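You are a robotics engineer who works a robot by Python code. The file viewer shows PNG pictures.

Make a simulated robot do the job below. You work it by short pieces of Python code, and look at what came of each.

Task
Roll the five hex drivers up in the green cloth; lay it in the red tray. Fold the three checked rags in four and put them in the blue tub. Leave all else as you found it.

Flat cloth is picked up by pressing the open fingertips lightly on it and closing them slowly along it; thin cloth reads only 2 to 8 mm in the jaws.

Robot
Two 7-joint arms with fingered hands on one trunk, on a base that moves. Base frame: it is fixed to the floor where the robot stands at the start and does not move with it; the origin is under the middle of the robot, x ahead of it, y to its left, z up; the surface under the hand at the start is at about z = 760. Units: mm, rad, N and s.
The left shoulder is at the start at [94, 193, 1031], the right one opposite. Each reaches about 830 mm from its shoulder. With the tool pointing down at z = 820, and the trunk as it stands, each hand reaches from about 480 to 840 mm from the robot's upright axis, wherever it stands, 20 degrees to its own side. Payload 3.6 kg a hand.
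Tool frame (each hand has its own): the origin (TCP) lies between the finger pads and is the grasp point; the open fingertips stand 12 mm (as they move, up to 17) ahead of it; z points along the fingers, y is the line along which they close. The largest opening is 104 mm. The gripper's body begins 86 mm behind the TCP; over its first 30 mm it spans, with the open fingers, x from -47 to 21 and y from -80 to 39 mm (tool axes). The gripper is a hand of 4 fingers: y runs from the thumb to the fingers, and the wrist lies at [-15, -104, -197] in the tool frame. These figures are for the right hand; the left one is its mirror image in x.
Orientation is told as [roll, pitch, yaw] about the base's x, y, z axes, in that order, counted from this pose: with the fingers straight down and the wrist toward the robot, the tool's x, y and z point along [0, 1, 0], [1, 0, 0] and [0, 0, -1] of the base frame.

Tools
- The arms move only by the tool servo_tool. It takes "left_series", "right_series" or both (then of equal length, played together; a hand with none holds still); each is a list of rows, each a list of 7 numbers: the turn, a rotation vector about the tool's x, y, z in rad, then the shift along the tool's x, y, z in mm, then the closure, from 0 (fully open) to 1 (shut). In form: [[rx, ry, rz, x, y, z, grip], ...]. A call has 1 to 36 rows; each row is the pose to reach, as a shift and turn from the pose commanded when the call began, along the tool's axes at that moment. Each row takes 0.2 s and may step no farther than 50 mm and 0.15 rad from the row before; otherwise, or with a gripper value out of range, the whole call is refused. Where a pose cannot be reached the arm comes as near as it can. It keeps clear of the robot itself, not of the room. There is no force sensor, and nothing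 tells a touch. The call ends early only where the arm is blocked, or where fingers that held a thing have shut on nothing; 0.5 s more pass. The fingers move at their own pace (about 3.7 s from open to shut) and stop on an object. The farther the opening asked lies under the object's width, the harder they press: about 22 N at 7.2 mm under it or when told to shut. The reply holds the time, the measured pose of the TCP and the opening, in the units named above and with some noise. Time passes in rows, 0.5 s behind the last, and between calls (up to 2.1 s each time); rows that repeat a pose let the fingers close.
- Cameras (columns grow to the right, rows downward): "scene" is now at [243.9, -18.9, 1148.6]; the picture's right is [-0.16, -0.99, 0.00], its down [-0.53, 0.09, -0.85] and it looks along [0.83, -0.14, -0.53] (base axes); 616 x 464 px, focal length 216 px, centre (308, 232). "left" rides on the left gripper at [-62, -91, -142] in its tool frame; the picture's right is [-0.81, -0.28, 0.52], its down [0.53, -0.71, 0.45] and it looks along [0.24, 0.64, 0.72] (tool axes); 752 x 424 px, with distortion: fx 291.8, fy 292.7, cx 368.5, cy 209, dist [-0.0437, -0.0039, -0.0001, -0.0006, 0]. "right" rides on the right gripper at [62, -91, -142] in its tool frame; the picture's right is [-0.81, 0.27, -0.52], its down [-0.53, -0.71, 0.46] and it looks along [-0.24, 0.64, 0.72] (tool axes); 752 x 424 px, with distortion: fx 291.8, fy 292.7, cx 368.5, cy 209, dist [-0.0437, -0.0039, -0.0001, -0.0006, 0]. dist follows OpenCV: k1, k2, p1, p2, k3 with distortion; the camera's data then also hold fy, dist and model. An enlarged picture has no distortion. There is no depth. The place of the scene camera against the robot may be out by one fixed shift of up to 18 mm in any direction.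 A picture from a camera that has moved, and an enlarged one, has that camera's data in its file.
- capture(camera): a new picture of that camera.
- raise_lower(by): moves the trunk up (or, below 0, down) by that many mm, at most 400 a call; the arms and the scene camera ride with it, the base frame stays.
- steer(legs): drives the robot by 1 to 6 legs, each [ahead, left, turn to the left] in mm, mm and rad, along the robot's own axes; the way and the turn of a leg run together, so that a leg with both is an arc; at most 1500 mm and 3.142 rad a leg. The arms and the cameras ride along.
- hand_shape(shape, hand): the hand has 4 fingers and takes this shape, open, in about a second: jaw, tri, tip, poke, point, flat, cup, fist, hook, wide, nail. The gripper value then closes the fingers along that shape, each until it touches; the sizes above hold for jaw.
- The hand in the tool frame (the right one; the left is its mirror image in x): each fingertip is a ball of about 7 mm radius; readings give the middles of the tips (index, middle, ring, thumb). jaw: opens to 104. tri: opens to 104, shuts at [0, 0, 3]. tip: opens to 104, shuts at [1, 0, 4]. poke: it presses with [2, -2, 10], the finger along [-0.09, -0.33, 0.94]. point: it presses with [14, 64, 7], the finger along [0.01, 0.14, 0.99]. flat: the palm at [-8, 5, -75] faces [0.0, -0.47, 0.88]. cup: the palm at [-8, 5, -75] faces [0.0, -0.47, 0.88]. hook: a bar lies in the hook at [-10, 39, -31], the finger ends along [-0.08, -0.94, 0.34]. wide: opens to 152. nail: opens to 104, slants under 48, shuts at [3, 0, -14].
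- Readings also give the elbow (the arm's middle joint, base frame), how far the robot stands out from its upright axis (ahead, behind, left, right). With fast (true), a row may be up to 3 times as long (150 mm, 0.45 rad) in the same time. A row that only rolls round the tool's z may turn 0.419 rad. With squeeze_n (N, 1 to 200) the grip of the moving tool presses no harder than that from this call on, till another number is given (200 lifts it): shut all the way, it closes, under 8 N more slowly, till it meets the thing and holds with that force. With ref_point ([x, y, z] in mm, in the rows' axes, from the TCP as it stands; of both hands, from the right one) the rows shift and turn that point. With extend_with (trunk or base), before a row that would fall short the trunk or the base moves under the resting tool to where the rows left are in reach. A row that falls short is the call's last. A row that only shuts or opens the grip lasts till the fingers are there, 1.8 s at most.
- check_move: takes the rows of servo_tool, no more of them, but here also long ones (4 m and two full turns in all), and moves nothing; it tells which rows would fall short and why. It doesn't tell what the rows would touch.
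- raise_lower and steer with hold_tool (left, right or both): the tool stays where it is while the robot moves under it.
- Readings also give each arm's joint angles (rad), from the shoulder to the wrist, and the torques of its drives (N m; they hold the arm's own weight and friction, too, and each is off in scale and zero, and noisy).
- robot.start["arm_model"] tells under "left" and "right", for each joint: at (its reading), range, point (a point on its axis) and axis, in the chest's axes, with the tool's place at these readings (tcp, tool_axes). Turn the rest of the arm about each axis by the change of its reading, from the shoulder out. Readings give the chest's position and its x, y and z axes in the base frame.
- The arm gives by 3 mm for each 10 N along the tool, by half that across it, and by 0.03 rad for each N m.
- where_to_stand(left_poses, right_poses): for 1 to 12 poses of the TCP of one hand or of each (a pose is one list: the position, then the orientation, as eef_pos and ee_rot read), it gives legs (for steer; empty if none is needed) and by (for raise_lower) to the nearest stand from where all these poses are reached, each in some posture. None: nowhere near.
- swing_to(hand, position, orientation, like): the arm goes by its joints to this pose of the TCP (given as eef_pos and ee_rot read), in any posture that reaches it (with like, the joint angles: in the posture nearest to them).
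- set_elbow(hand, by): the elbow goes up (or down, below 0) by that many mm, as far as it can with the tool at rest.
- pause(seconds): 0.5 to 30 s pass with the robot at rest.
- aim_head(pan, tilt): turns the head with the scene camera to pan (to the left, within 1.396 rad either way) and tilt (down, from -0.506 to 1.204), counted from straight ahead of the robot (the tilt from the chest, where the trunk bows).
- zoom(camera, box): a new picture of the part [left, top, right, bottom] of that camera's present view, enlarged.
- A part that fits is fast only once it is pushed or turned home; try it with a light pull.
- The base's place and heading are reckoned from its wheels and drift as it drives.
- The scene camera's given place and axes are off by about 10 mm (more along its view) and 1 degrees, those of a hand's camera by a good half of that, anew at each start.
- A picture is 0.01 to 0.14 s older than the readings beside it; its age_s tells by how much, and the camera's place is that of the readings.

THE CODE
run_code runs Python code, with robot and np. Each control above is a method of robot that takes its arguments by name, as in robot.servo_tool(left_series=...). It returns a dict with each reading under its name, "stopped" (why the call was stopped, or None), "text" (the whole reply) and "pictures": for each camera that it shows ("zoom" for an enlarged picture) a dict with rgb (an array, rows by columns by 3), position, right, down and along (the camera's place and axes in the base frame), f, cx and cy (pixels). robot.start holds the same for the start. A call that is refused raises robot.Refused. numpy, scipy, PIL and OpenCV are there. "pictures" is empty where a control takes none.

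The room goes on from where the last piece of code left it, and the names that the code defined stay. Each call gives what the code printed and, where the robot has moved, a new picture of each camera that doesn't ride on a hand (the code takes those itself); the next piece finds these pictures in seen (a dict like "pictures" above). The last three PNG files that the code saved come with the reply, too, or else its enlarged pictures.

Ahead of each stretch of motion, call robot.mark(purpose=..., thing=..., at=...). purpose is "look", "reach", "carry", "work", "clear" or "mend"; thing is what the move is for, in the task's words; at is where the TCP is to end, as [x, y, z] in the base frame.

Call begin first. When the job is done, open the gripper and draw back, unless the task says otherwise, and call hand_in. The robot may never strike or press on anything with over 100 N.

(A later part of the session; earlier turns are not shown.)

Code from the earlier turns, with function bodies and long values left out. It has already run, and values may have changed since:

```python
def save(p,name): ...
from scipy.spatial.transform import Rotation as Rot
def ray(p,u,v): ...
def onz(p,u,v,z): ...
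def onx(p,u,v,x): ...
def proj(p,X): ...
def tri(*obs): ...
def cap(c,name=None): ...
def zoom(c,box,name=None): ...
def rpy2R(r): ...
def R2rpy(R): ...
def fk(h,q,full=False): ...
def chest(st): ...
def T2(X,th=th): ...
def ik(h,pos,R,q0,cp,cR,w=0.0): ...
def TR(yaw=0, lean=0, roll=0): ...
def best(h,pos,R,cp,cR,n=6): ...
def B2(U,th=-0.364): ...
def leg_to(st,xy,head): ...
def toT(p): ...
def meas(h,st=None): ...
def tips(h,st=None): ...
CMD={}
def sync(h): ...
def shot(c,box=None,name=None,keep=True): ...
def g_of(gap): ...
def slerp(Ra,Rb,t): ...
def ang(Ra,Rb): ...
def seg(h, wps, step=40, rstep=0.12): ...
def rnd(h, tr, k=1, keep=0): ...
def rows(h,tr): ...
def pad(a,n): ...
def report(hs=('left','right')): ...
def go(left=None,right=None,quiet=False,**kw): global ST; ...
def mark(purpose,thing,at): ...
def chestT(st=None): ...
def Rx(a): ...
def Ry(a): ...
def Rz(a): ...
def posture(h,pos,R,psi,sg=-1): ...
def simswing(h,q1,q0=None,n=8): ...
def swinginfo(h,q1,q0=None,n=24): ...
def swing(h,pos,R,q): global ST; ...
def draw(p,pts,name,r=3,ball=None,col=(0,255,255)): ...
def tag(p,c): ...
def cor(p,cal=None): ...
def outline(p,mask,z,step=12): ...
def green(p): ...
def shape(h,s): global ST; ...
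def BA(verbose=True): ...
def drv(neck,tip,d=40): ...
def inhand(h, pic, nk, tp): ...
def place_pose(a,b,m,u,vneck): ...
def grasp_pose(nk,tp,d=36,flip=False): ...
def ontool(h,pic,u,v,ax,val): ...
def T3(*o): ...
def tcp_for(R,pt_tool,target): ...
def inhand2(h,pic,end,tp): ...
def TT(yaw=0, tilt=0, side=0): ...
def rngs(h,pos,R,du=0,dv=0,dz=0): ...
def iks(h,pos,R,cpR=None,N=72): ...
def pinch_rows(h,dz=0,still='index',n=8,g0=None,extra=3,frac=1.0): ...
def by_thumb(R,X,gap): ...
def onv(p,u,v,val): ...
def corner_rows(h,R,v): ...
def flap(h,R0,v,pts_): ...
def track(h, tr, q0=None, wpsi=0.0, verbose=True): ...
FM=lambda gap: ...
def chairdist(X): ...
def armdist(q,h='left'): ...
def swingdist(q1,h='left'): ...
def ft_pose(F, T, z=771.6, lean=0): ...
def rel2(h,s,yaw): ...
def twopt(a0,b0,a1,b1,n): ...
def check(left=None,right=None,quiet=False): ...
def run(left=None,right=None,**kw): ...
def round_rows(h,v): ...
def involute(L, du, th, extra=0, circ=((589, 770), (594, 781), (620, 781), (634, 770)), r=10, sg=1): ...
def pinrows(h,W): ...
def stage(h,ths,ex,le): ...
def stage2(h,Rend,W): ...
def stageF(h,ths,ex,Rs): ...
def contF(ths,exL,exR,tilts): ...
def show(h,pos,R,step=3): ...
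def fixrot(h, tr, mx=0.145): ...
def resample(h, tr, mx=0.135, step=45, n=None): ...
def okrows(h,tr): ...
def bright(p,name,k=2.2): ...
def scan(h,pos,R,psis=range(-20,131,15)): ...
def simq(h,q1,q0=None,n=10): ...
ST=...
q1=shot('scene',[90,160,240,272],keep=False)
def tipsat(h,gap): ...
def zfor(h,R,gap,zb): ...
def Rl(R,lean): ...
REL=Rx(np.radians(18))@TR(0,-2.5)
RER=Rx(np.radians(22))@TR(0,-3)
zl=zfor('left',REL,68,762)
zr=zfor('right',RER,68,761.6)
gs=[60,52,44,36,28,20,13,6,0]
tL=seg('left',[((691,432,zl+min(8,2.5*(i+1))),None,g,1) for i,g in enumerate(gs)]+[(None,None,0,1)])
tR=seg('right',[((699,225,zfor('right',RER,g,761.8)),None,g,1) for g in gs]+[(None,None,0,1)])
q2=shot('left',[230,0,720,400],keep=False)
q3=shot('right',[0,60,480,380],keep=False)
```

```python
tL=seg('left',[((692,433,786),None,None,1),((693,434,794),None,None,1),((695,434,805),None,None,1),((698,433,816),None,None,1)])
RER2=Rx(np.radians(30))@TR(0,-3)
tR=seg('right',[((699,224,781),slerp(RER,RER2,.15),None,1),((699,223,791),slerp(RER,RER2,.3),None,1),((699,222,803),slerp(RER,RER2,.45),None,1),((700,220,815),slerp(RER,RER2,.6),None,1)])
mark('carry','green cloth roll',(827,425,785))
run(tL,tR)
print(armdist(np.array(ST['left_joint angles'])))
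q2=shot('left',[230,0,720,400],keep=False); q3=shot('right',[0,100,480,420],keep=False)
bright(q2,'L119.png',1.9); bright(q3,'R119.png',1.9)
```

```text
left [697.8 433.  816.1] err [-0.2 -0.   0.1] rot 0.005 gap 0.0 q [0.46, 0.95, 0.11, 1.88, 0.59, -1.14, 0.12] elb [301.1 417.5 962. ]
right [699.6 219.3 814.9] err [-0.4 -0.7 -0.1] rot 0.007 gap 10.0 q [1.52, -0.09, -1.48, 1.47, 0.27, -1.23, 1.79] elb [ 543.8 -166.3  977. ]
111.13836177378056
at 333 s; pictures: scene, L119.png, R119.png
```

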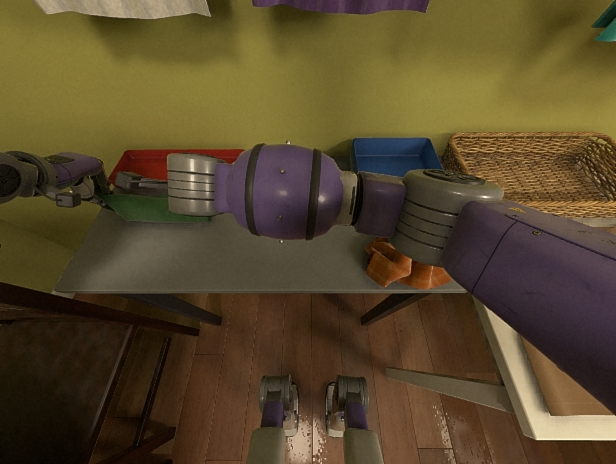

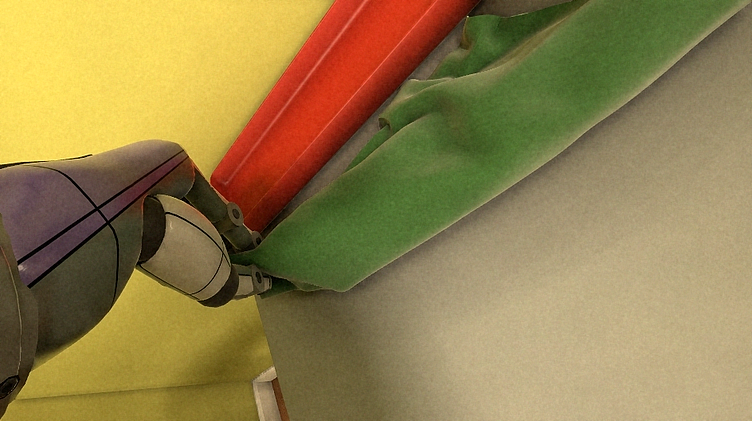

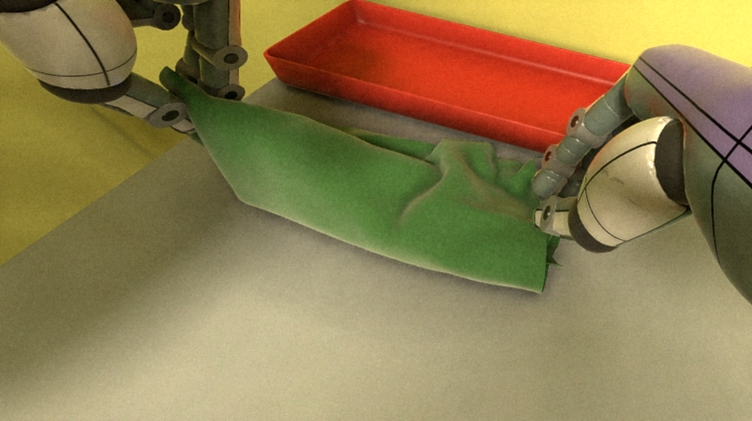

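```python
tL=seg('left',[((697,435,803),None,None,1),((696,437,790),None,None,1),((695,438,781),None,None,1),(None,None,12,1),(None,None,22,1),(None,None,32,1),(None,None,42,1)])
tR=resample('right',seg('right',[((690,190,830),Rx(np.radians(28))@TR(3,-3),14,1),((665,130,865),Rx(np.radians(24))@TR(12,-3),20,1),((640,80,885),Rx(np.radians(20))@TR(18,-3),24,1)]),step=30)
mark('mend','green cloth roll',(695,438,781))
run(tL,tR)
print(ST['left_fingertips'],armdist(np.array(ST['left_joint angles'])))
q2=shot('left',[230,0,720,400],keep=False); q3=shot('right',None,keep=False); q1=shot('scene',[90,160,240,272],keep=False)
bright(q2,'L120.png',1.9); bright(q3,'R120.png',1.7); bright(q1,'S120.png',1.8)
```

```text
left [695.1 437.8 780.8] err [ 0.1 -0.2 -0.2] rot 0.002 gap 37.4 q [0.43, 0.91, 0.09, 1.82, 0.54, -1.05, 0.1] elb [294.4 409.7 950. ]
right [639.1  79.7 885.3] err [-0.9 -0.3  0.3] rot 0.004 gap 22.6 q [1.66, 0.41, -1.49, 2.18, 0.41, -1.32, 1.59] elb [ 554.5 -320.6 1017. ]
[[-8.9, 26.6, 3.2], [9.3, 26.8, 4.3], [24.9, -7.7, -55.5], [-0.5, -26.6, 2.9]] 112.16684372097379
at 335 s; pictures: scene, L120.png, R120.png, S120.png
```

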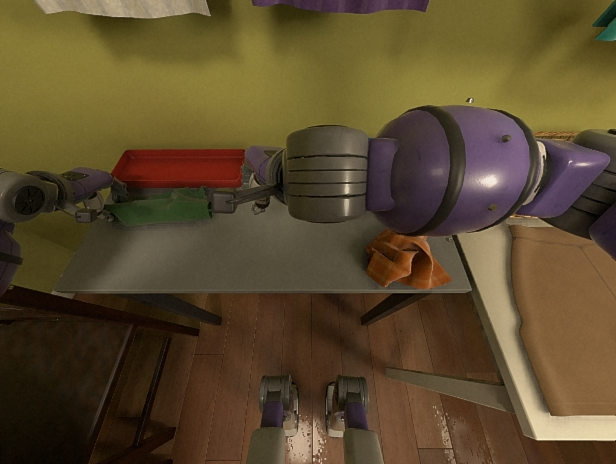

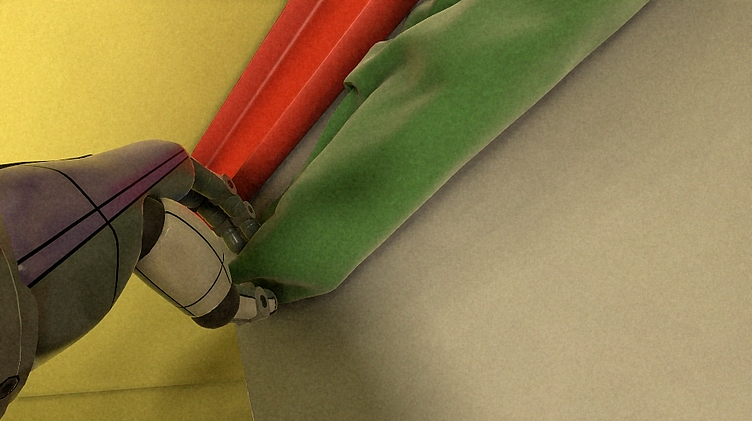

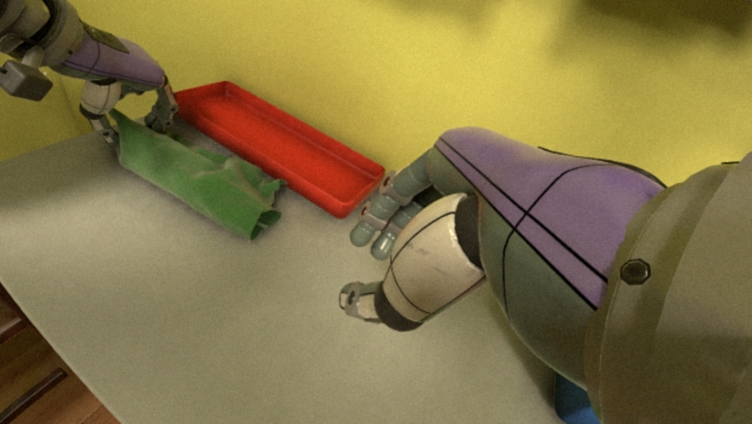

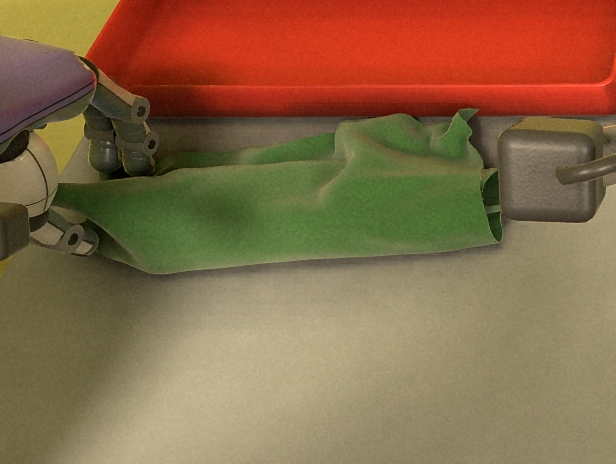

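```python
tL=seg('left',[((695,442,792),None,50,1),((695,443,810),Rx(np.radians(16))@TR(0,-2),58,1),((695,432,828),Rx(np.radians(13))@TR(0,-2),65,1),((694,405,836),Rx(np.radians(9))@TR(1,-1),71,1),((694,372,834),Rx(np.radians(5))@TR(2,0),76,1),((694,344,826),Rx(np.radians(2))@TR(3,0),80,1),((694,332,816),TR(3),82,1)])
mark('mend','green cloth roll',(694,330,772.4))
run(tL,None)
q2=shot('left',None,keep=False); q3=shot('right',[80,70,320,260],keep=False); q1=shot('scene',[90,160,240,272],keep=False)
bright(q2,'L121.png',1.8); bright(q3,'R121.png',1.7); bright(q1,'S121.png',1.8)
```

```text
left [693.9 332.4 815.9] err [-0.1  0.4 -0.1] rot 0.007 gap 81.4 q [0.54, 0.85, 0.06, 1.99, 0.7, -1.29, 0.34] elb [315.2 397.3 937. ]
at 336 s; pictures: scene, L121.png, R121.png, S121.png
```

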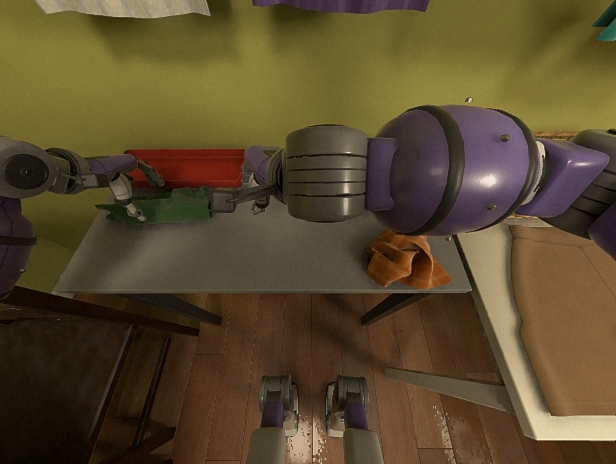

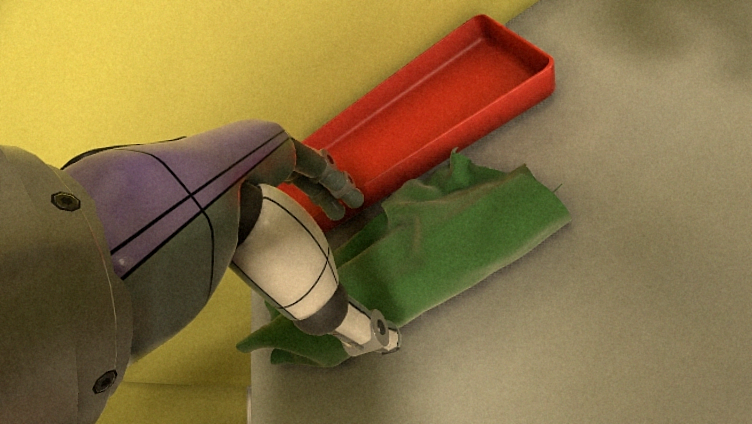

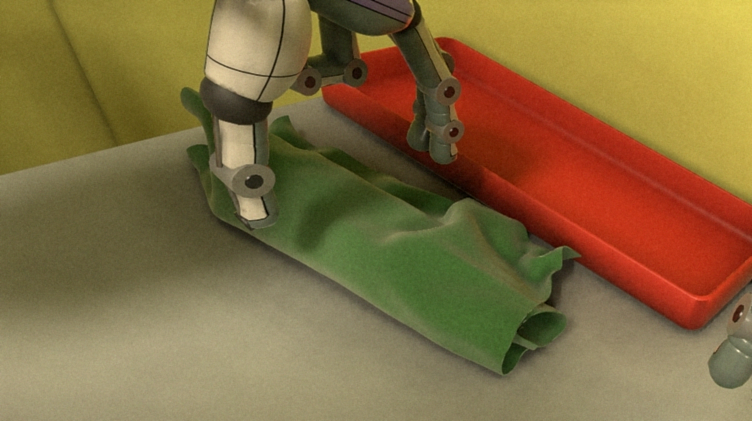

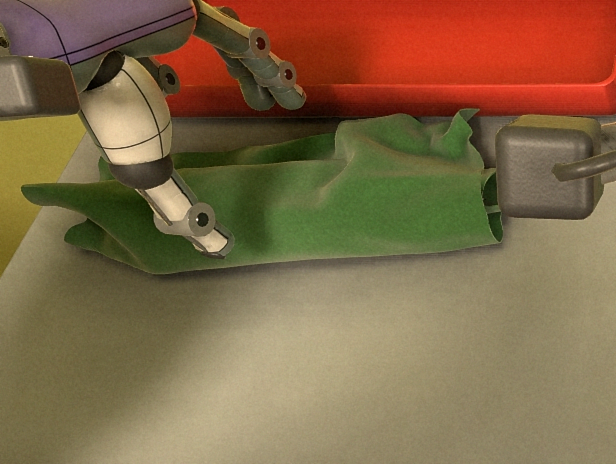

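```python
print('peak',T3((q1,21,187),(q2,236,348)),T3((q1,21,187),(q3,184,88)))
print('low corner',T3((q1,65,238),(q2,271,359)),'bump',T3((q1,155,274),(q2,330,366)),T3((q1,155,274),(q3,215,217)))
print('R near',T3((q1,500,245),(q3,505,373)))
C=cor(q1)
for a in [(200,271),(280,264),(350,258),(420,252)]: print(a,onz(C,*a,768).round())
for a in [(150,172),(200,168),(280,162),(330,159)]: print(a,onz(C,*a,775).round(),onz(C,*a,788).round())
z=shot('scene',[88,180,168,240],keep=False); bright(z,'S122.png',1.9)
z2=shot('left',[220,260,420,390],keep=False); bright(z2,'L122.png',2.0)
```

```text
peak (array([675.5, 437.3, 819.5]), [0.1, 0.1]) (array([681.3, 448.5, 809.8]), [1.1, 1.1])
low corner (array([680.4, 462.4, 764.3]), [0.2, 0.2]) bump (array([657.4, 403. , 762.5]), [0.7, 0.7]) (array([654.6, 398.1, 765.4]), [1.3, 1.3])
R near (array([683. , 216.6, 755.3]), [0.6, 0.6])
(200, 271) [656. 372. 768.]
(280, 264) [661. 329. 768.]
(350, 258) [665. 291. 768.]
(420, 252) [669. 253. 768.]
(150, 172) [720. 422. 775.] [710. 408. 788.]
(200, 168) [723. 394. 775.] [713. 381. 788.]
(280, 162) [727. 348. 775.] [717. 337. 788.]
(330, 159) [730. 320. 775.] [719. 309. 788.]
at 336 s; pictures: S122.png, L122.png
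```

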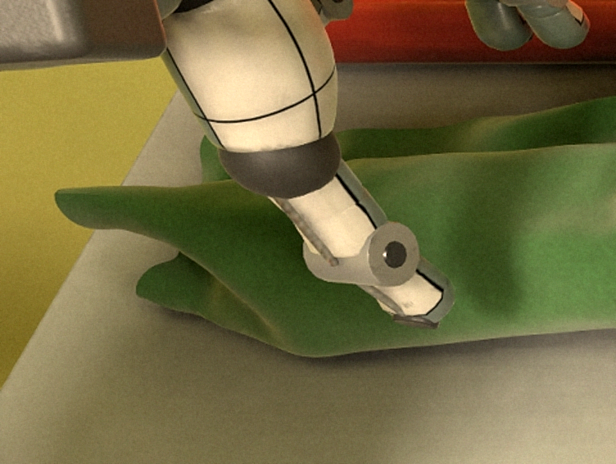

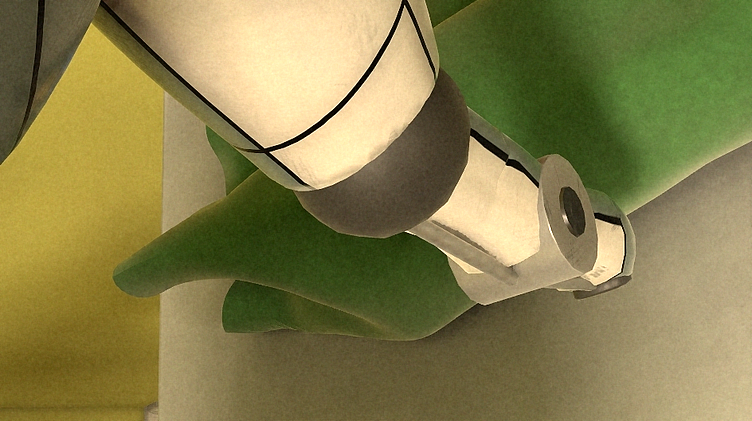

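```python
tL=seg('left',[((693,331,800),None,82,1),((692.5,330,784),None,82,1),((692.5,330,772.4),None,81,1),(None,None,73,1),(None,None,65,1),(None,None,57,1),(None,None,49,1),(None,None,14,1)])
mark('reach','green cloth roll',(692.5,330,772.4))
run(tL,None,squeeze_n=12)
print(tips('left').round(1))
q2=shot('left',None,keep=False); q3=shot('right',[80,70,320,260],keep=False); q1=shot('scene',[90,160,240,272],keep=False)
bright(q2,'L123.png',1.8); bright(q3,'R123.png',1.7); bright(q1,'S123.png',1.8)
```

```text
left [692.7 330.  772.6] err [0.2 0.  0.2] rot 0.006 gap 31.8 q [0.5, 0.8, 0.02, 1.92, 0.63, -1.18, 0.31] elb [305.6 386.1 923. ]
[[714.  323.4 768.9]
 [713.5 339.5 771.4]
 [685.6 354.1 836.7]
 [678.5 328.5 772.2]]
at 340 s; pictures: scene, L123.png, R123.png, S123.png
```

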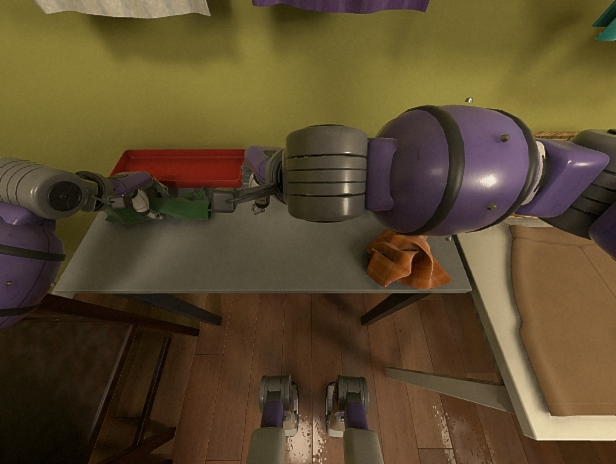

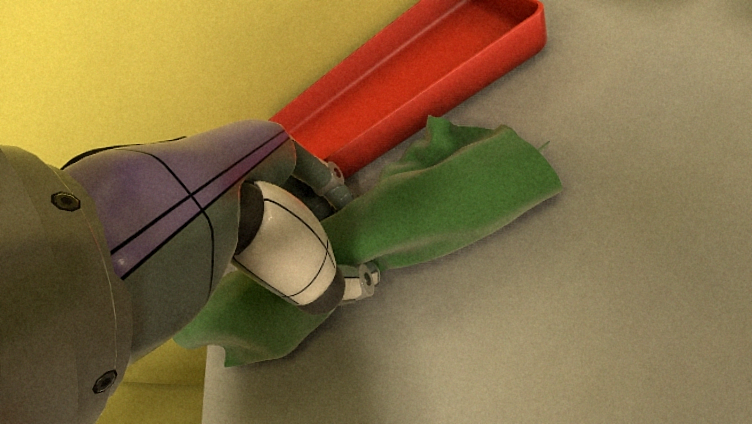

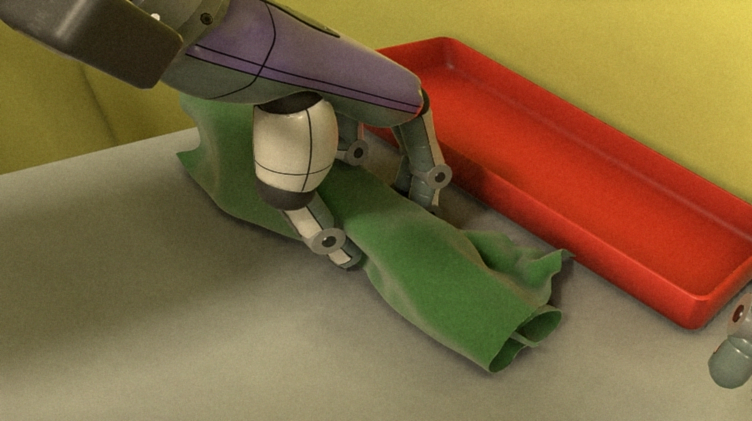

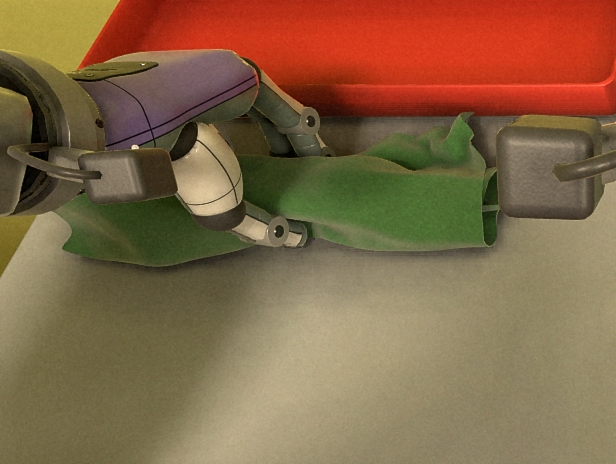

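```python
tL=seg('left',[((692.5,330,776),None,None,1),((692.5,330,782),None,None,1),((692.5,330,790),None,None,1)])
mark('carry','green cloth roll',(827,322,780))
run(tL,None)
print(tips('left').round(1))
q2=shot('left',None,keep=False); q3=shot('right',[80,70,320,260],keep=False); q1=shot('scene',[90,160,240,272],keep=False)
bright(q2,'L124.png',1.8); bright(q3,'R124.png',1.7); bright(q1,'S124.png',1.8)
```

```text
left [692.3 330.1 790.2] err [-0.2  0.1  0.2] rot 0.006 gap 20.0 q [0.51, 0.82, 0.04, 1.96, 0.66, -1.23, 0.33] elb [308.8 391.6 929. ]
[[710.2 322.3 786.4]
 [707.5 339.7 787. ]
 [686.7 354.9 856.4]
 [682.2 330.1 789.4]]
at 343 s; pictures: scene, L124.png, R124.png, S124.png
```

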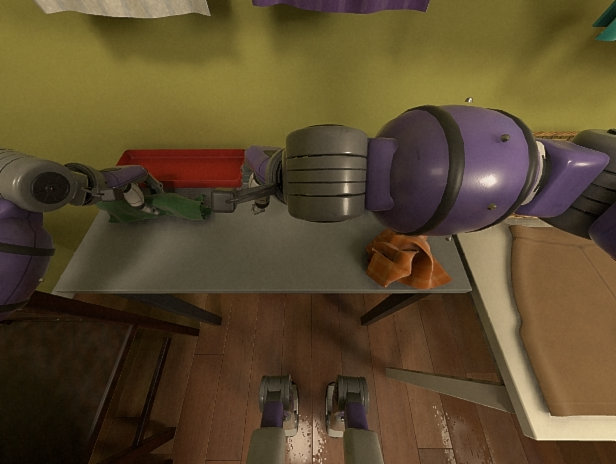

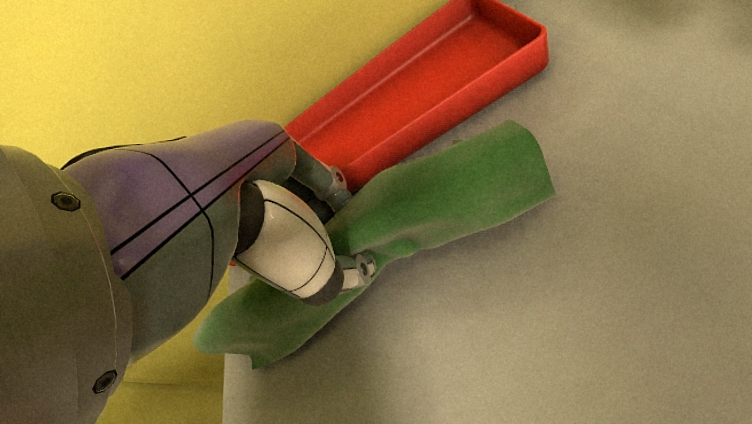

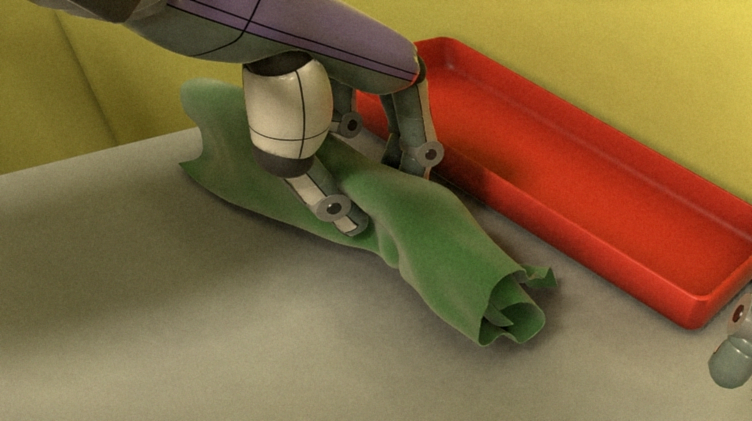

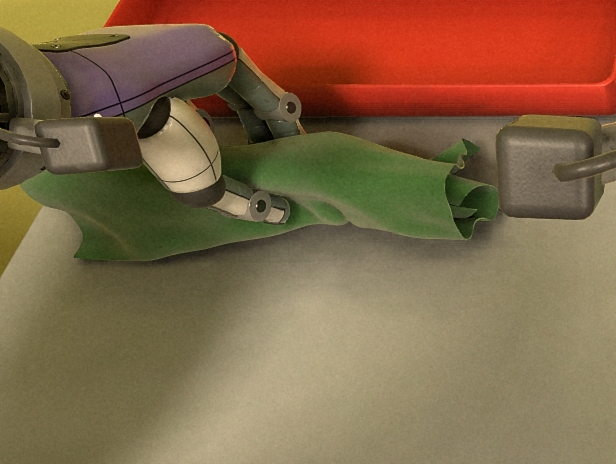

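```python
tL=seg('left',[((694,329,797),Rx(np.radians(2))@TR(3),None,1),((697,327,805),Rx(np.radians(4))@TR(2,-1),None,1),((701,324,813),Rx(np.radians(6))@TR(1,-2),None,1)])
run(tL,None)
print(tips('left').round(1))
q2=shot('left',None,keep=False); q3=shot('right',[80,50,320,240],keep=False); q1=shot('scene',[80,150,230,262],keep=False)
bright(q2,'L125.png',1.8); bright(q3,'R125.png',1.7); bright(q1,'S125.png',1.8)
```

```text
left [701.  324.1 813.2] err [0.  0.1 0.2] rot 0.004 gap 14.1 q [0.56, 0.84, -0.02, 2.02, 0.58, -1.28, 0.34] elb [319.8 393.6 933. ]
[[716.2 315.8 808.7]
 [716.1 333.9 810.6]
 [691.2 343.  872.3]
 [687.9 323.9 809.6]]
at 345 s; pictures: scene, L125.png, R125.png, S125.png
```

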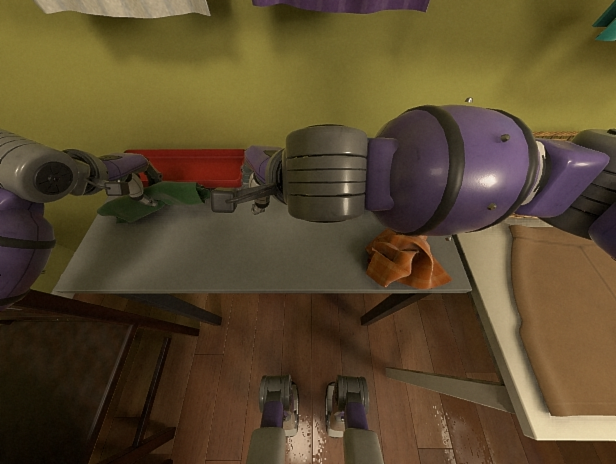

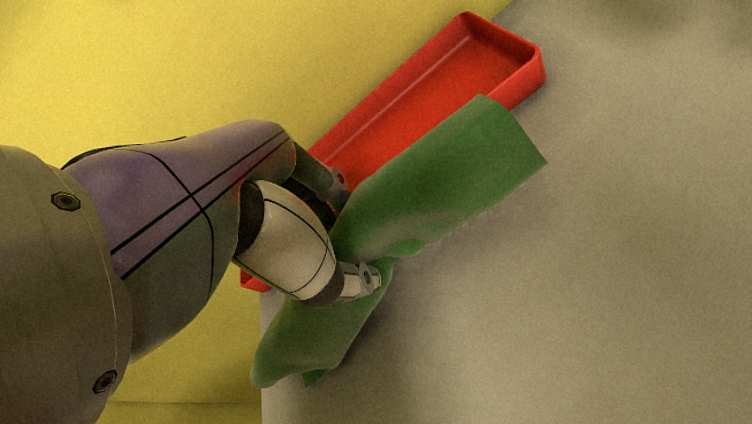

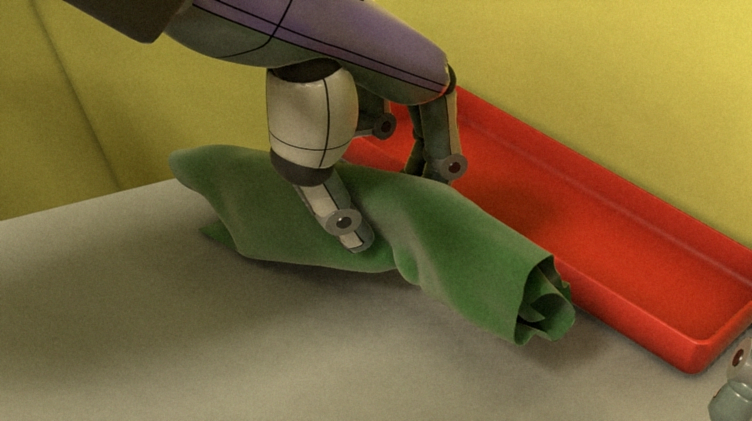

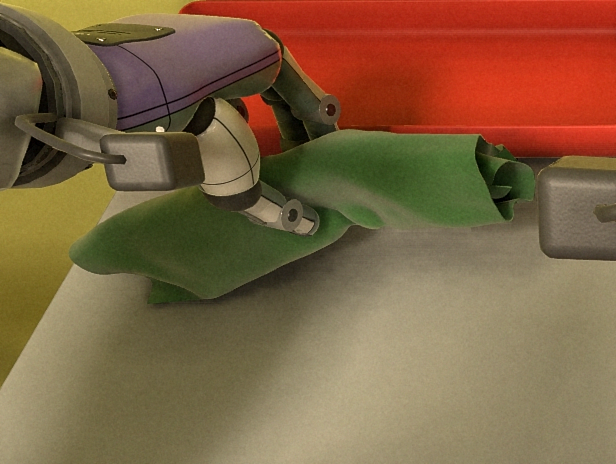

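```python
tL=seg('left',[(None,None,0,1),((703,322,822),Rx(np.radians(9))@TR(0,-2),0,1),((706,320,832),Rx(np.radians(12))@TR(-3,-3),0,1),((710,318,841),Rx(np.radians(14))@TR(-6,-4),0,1)])
run(tL,None)
print(tips('left').round(1))
q2=shot('left',None,keep=False); q3=shot('right',[80,30,320,220],keep=False); q1=shot('scene',[80,140,230,252],keep=False)
bright(q2,'L126.png',1.8); bright(q3,'R126.png',1.7); bright(q1,'S126.png',1.8)
```

```text
left [709.8 318.2 840.9] err [-0.2  0.2 -0.1] rot 0.003 gap 12.6 q [0.65, 0.89, -0.1, 2.07, 0.55, -1.33, 0.25] elb [336.9 402.3 947. ]
[[718.7 309.9 838. ]
 [722.4 325.6 841. ]
 [701.8 327.7 909.3]
 [705.7 318.1 840.4]]
at 347 s; pictures: scene, L126.png, R126.png, S126.png
```

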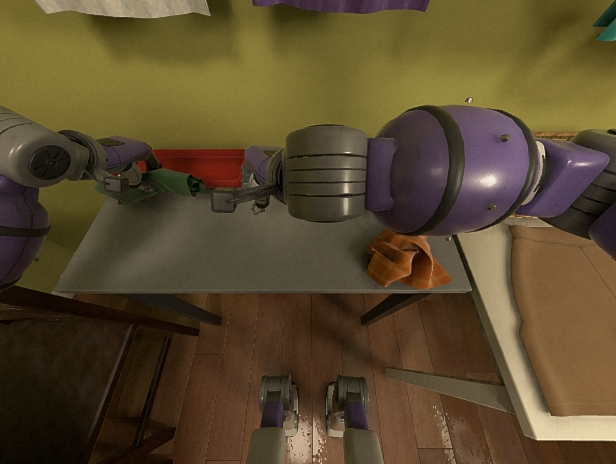

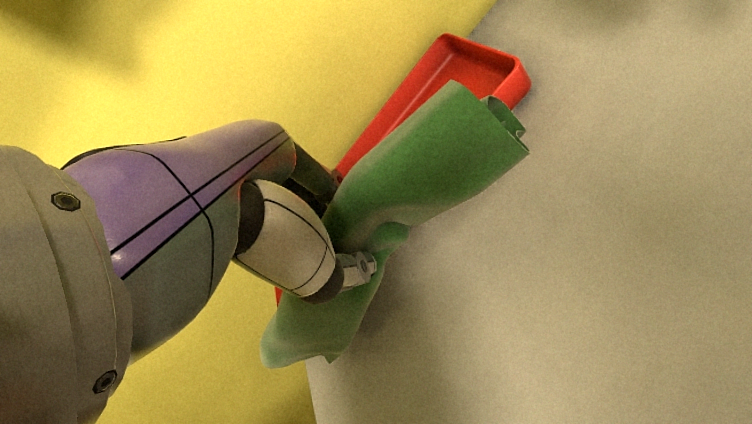

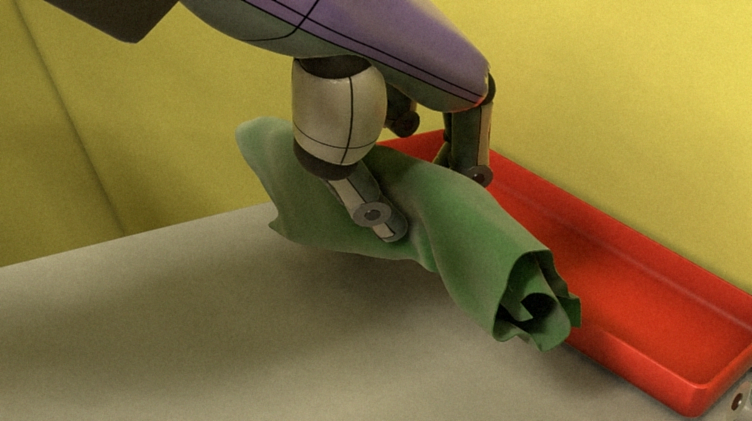

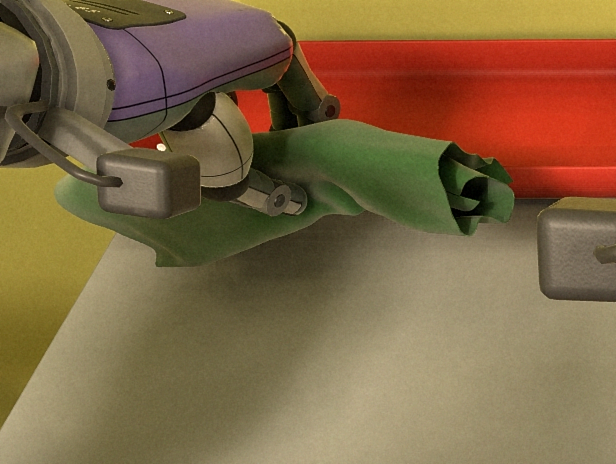

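```python
print('L low',T3((q1,157,266),(q3,269,226)),T3((q1,157,266),(q2,332,363)))
print('L bump',T3((q1,197,265),(q3,292,240)))
print('L top',T3((q1,56,190),(q3,237,133)),T3((q1,56,190),(q2,263,360)))
print('R near',T3((q1,467,235),(q3,497,340)),'R far',T3((q1,512,180),(q3,580,300)),'R top',T3((q1,447,142),(q3,522,254)),'R low',T3((q1,507,222),(q3,545,350)))
```

```text
L low (array([702.1, 426.3, 785.1]), [1.1, 1.1]) (array([696. , 415.2, 794.6]), [0.9, 0.9])
L bump (array([697.6, 396.1, 792.4]), [0.9, 0.9])
L top (array([711.5, 445.9, 833.2]), [4.0, 4.0]) (array([714.4, 446. , 835.5]), [0.4, 0.4])
R near (array([680.3, 218.2, 840.6]), [1.0, 1.0]) R far (array([672.7, 171.7, 891.2]), [1.1, 1.1]) R top (array([690.4, 209.3, 887.6]), [5.6, 5.6]) R low (array([693.7, 204. , 835.5]), [0.3, 0.3])
at 347 s; pictures: none, as the robot has not moved
```

```python
R1=Rx(np.radians(14))@TR(-5,-6)
tL=seg('left',[((720,317,849),R1,0,1),((738,316,852),R1,0,1),((762,315,852),R1,0,1),((786,313,851),R1,0,1),((806,312,847),R1,0,1),((818,312,838),Rx(np.radians(13))@TR(-4,-6),0,1),((824,312,826),Rx(np.radians(11))@TR(-3,-6),0,1),((827,313,814),Rx(np.radians(8))@TR(-2,-6),0,1),((828,314,803),Rx(np.radians(5))@TR(-1,-6),0,1)])
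o=track('left',tL,verbose=False); print([round(armdist(x[1])) for x in o])
run(tL,None)
q2=shot('left',None,keep=False); q3=shot('right',[120,20,400,230],keep=False); q1=shot('scene',[100,120,250,232],keep=False)
bright(q2,'L127.png',1.8); bright(q3,'R127.png',1.7); bright(q1,'S127.png',1.8)
```

```text
[150, 145, 148, 156, 156, 158, 160, 161, 162]
left [827.7 314.2 802.5] err [-0.3  0.2 -0.5] rot 0.001 gap 12.6 q [1.0, 0.66, -0.25, 1.53, 0.53, -1.13, 0.14] elb [422.1 347.  929. ]
at 350 s; pictures: scene, L127.png, R127.png, S127.png
```

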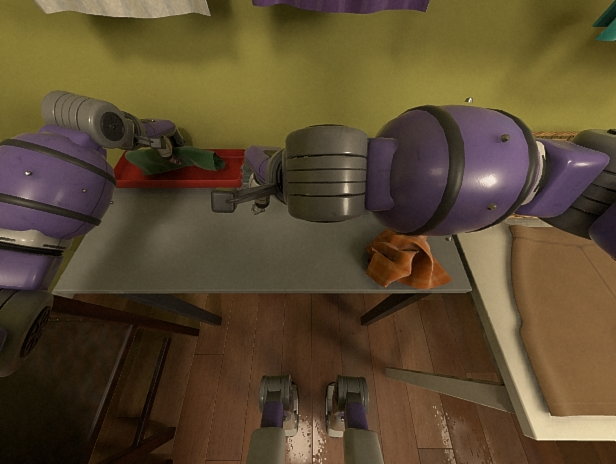

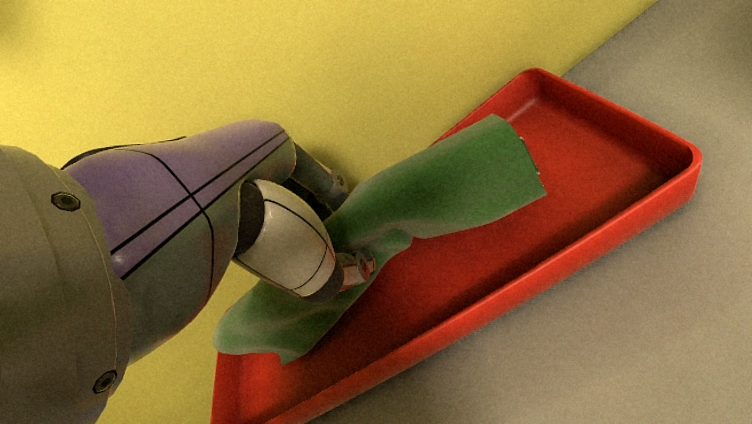

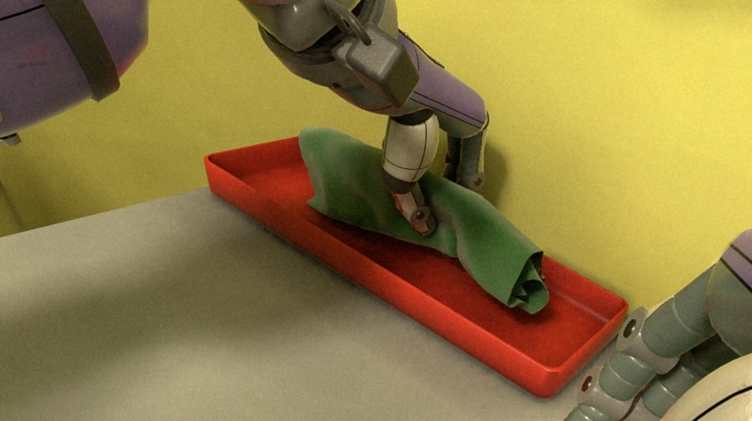

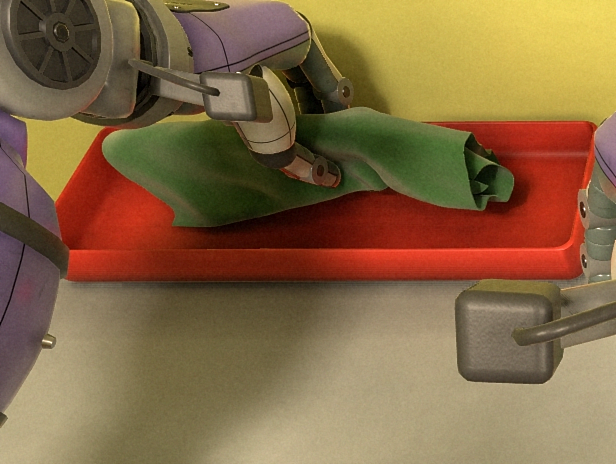

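```python
tL=seg('left',[((829,315,795),Rx(np.radians(3))@TR(-1,-6),0,1),((829,315,789),TR(0,-6),0,1),((829,315,787),None,16,1),((829,315,785),None,24,1),((829,315,784),None,32,1),((829,315,784),None,40,1),((829,315,784),None,47,1),((829,315,785),None,51,1)])
mark('carry','green cloth roll',(829,315,784))
run(tL,None)
print(tips('left').round(1))
q2=shot('left',None,keep=False); q3=shot('right',[120,20,400,230],keep=False); q1=shot('scene',[100,120,250,232],keep=False)
bright(q2,'L128.png',1.8); bright(q3,'R128.png',1.7); bright(q1,'S128.png',1.8)
```

```text
left [829.  315.5 784.7] err [-0.   0.5 -0.3] rot 0.003 gap 49.2 q [0.98, 0.64, -0.22, 1.47, 0.6, -1.06, 0.12] elb [419.1 343.7 925. ]
[[861.6 307.1 784.5]
 [862.  324.6 783.7]
 [816.3 341.  838.7]
 [796.9 315.5 778.3]]
at 353 s; pictures: scene, L128.png, R128.png, S128.png
```

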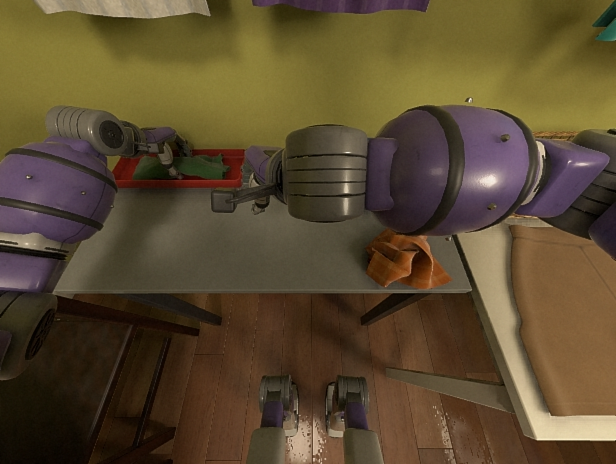

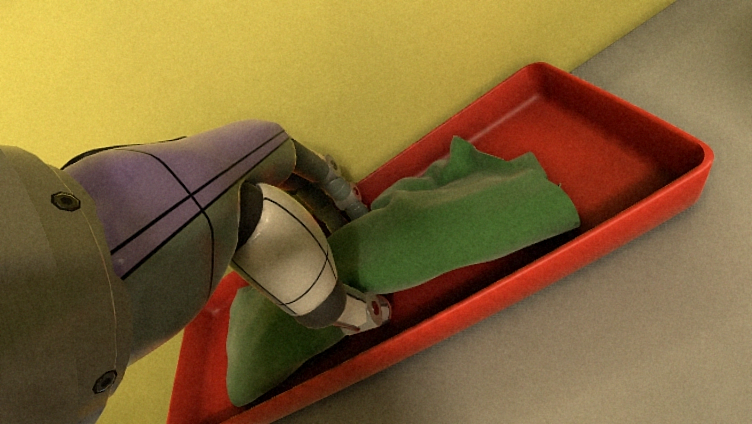

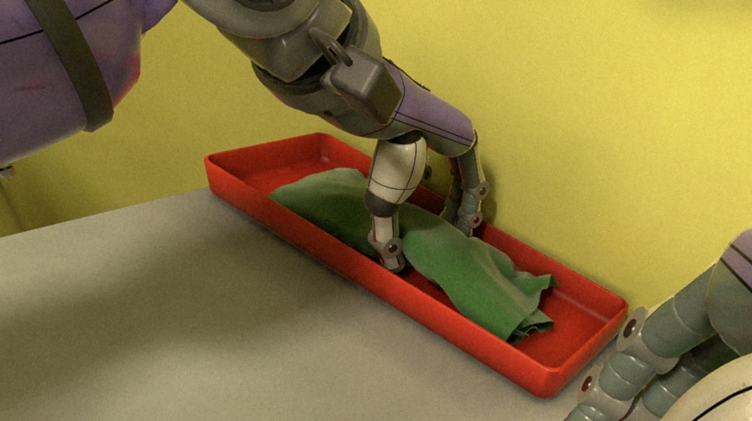

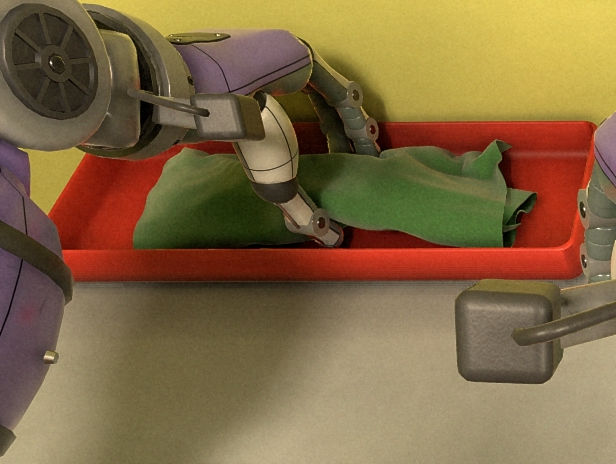

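```python
tL=seg('left',[((829,315,795),None,53,1),((828,315,812),TR(0,-8),54,1),((818,317,838),TR(-2,-13),50,1),((795,322,868),TR(-6,-19),44,1),((765,328,895),TR(-10,-25),38,1)])
mark('clear','green cloth roll',tL[-1][0])
run(tL,None)
q2=shot('left',[200,120,720,424],keep=False); q3=shot('right',[170,70,400,230],keep=False); q1=shot('scene',[110,130,240,215],keep=False)
bright(q2,'L129.png',1.8); bright(q3,'R129.png',1.7); bright(q1,'S129.png',1.8)
```

```text
left [764.6 327.8 896.1] err [-0.4 -0.2  1.1] rot 0.002 gap 37.7 q [0.55, 0.87, 0.14, 1.93, 0.91, -0.85, 0.03] elb [316.8 404.3 945. ]
at 354 s; pictures: scene, L129.png, R129.png, S129.png
```

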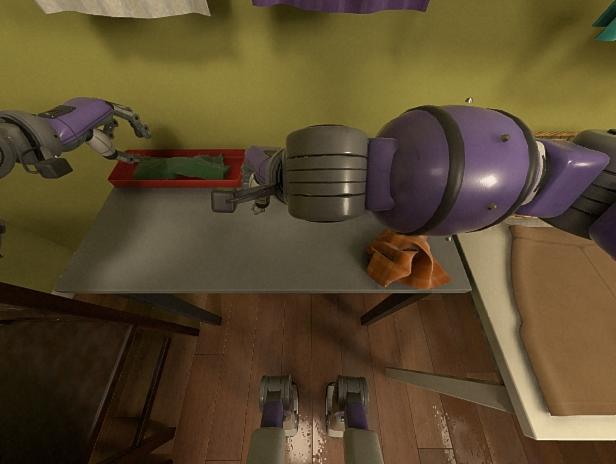

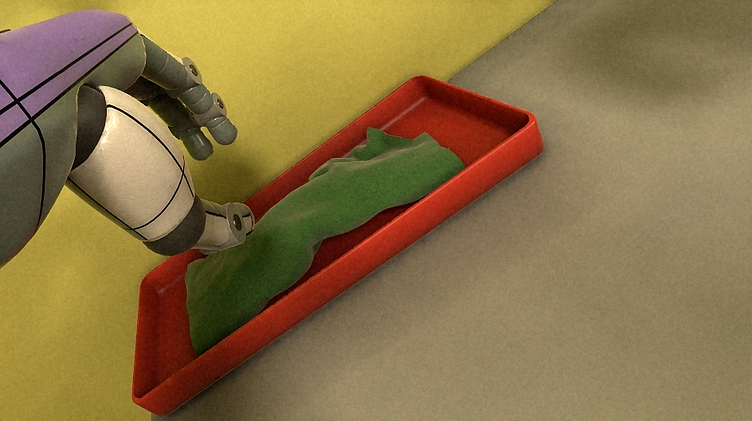

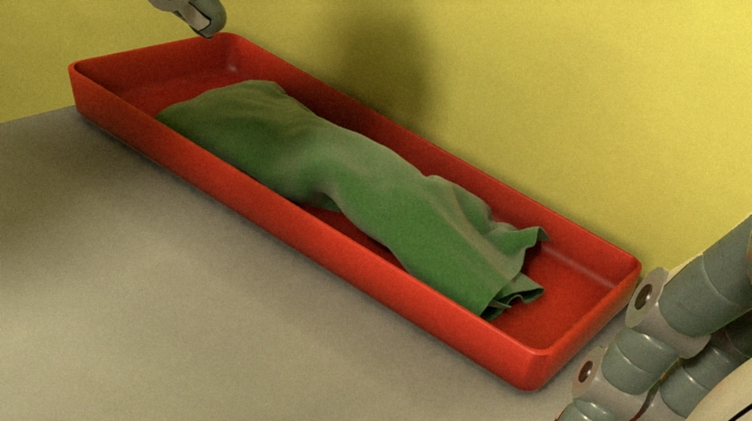

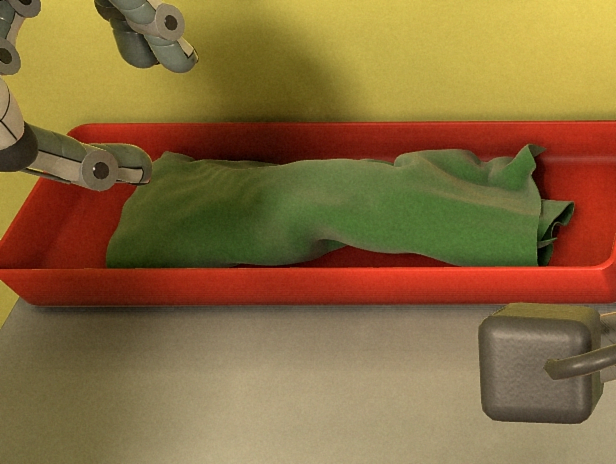

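```python
mark('look','checked rags',(815,230,1220))
ST=robot.aim_head(pan=0.25,tilt=0.25)
s0=shot('scene',None,keep=False); save(s0,'S130.png'); print(s0['position'],s0['along'])
```

```text
[ 431.4    0.5 1300.5] [ 0.9  0.2 -0.2]
at 355 s; pictures: scene, S130.png
```

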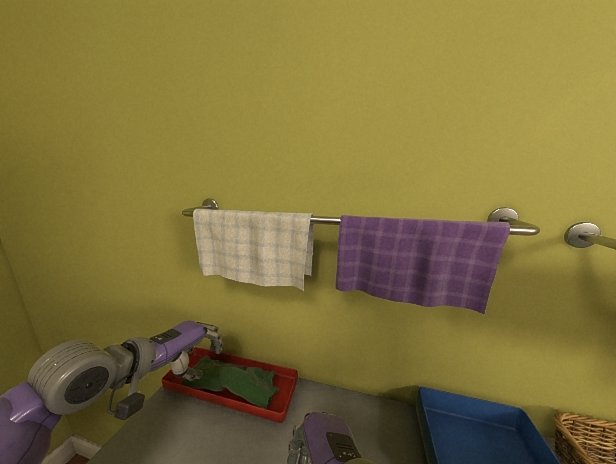

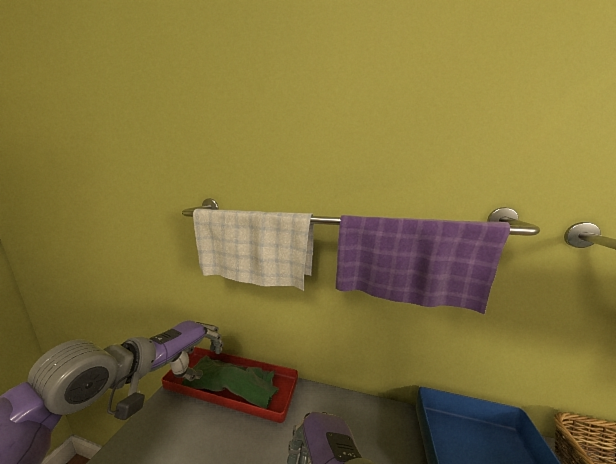

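```python
sw=shot('scene',[175,185,345,313],'S131.png',keep=False); sp=shot('scene',[320,180,550,353],'S132.png',keep=False)
def onu(p,x,y,val):
    o,d=ray(cor(p),x,y); return o+d*(val-o[0])/d[0]
for n,a in [('W top L',(195,209)),('W top R',(311,213)),('W bot L',(203,276)),('W bot R',(303,290)),('rail mid top',(326,217)),('rail mid bot',(326,224)),('P top L',(342,215)),('P top R',(510,222)),('P bot L',(336,289)),('P bot R',(485,314))]:
    print(n,onu(s0,*a,815).round(),onu(s0,*a,803).round())
```

```text
W top L [ 815.  354. 1217.] [ 803.  343. 1219.]
W top R [ 815.  108. 1219.] [ 803.  105. 1221.]
W bot L [ 815.  357. 1066.] [ 803.  345. 1073.]
W bot R [ 815.  124. 1065.] [ 803.  120. 1072.]
rail mid top [ 815.   81. 1213.] [ 803.   79. 1215.]
rail mid bot [ 815.   81. 1201.] [ 803.   78. 1203.]
P top L [ 815.   53. 1218.] [ 803.   52. 1220.]
P top R [ 815. -185. 1219.] [ 803. -178. 1221.]
P bot L [ 815.   59. 1077.] [ 803.   58. 1084.]
P bot R [ 815. -181. 1067.] [ 803. -175. 1074.]
at 355 s; pictures: S131.png, S132.png
```

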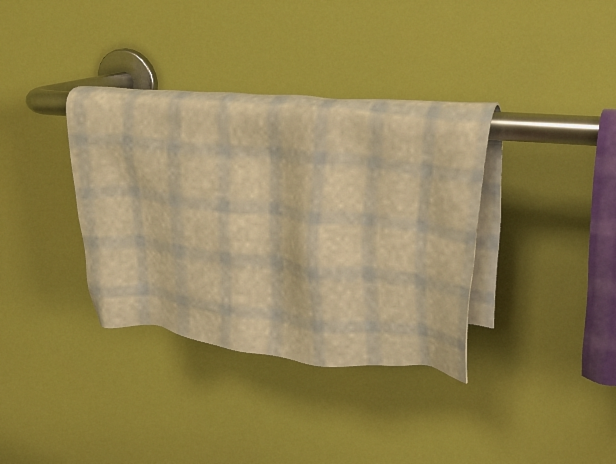

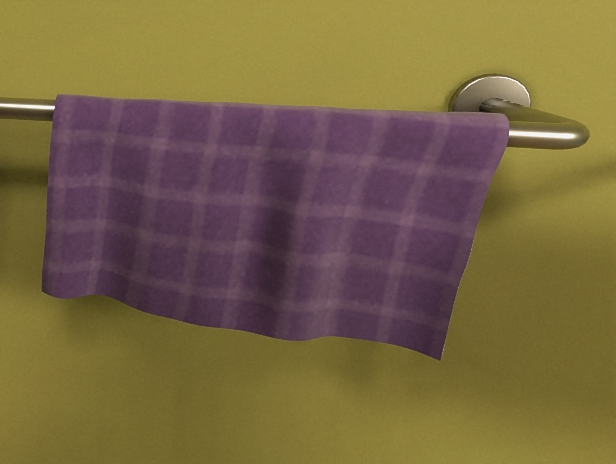

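```python
def onu(p,x,y,val):
    o,d=ray(cor(p),x,y); return o+d*(val-o[0])/d[0]
for u in (825,835): print('back corner',onu(sw,494,327,u).round())
for u in (795,805): print('front corner',onu(sw,467,383,u).round())
print(onu(sw,545,115,815).round(1),onu(sw,545,142,815).round(1))
def Rail(h,lean=-50,out=10): return TR(0,lean)@Rot.from_rotvec([0,np.radians(out)*(1 if h=='right' else -1),0]).as_matrix()
for h in ('left','right'): print(Rail(h).round(2),Rail(h)@np.array([0,-104,-197]))
```

```text
back corner [ 825.  109. 1094.]
back corner [ 835.  112. 1089.]
front corner [ 795.  116. 1076.]
front corner [ 805.  119. 1070.]
[ 815.    81.9 1213.6] [ 815.    81.7 1200.3]
[[ 0.1  0.6  0.8]
 [ 1.   0.  -0.2]
 [-0.1  0.8 -0.6]] [-215.5   34.2   45. ]
[[-0.1  0.6  0.8]
 [ 1.   0.   0.2]
 [ 0.1  0.8 -0.6]] [-215.5  -34.2   45. ]
at 355 s; pictures: none, as the robot has not moved
```

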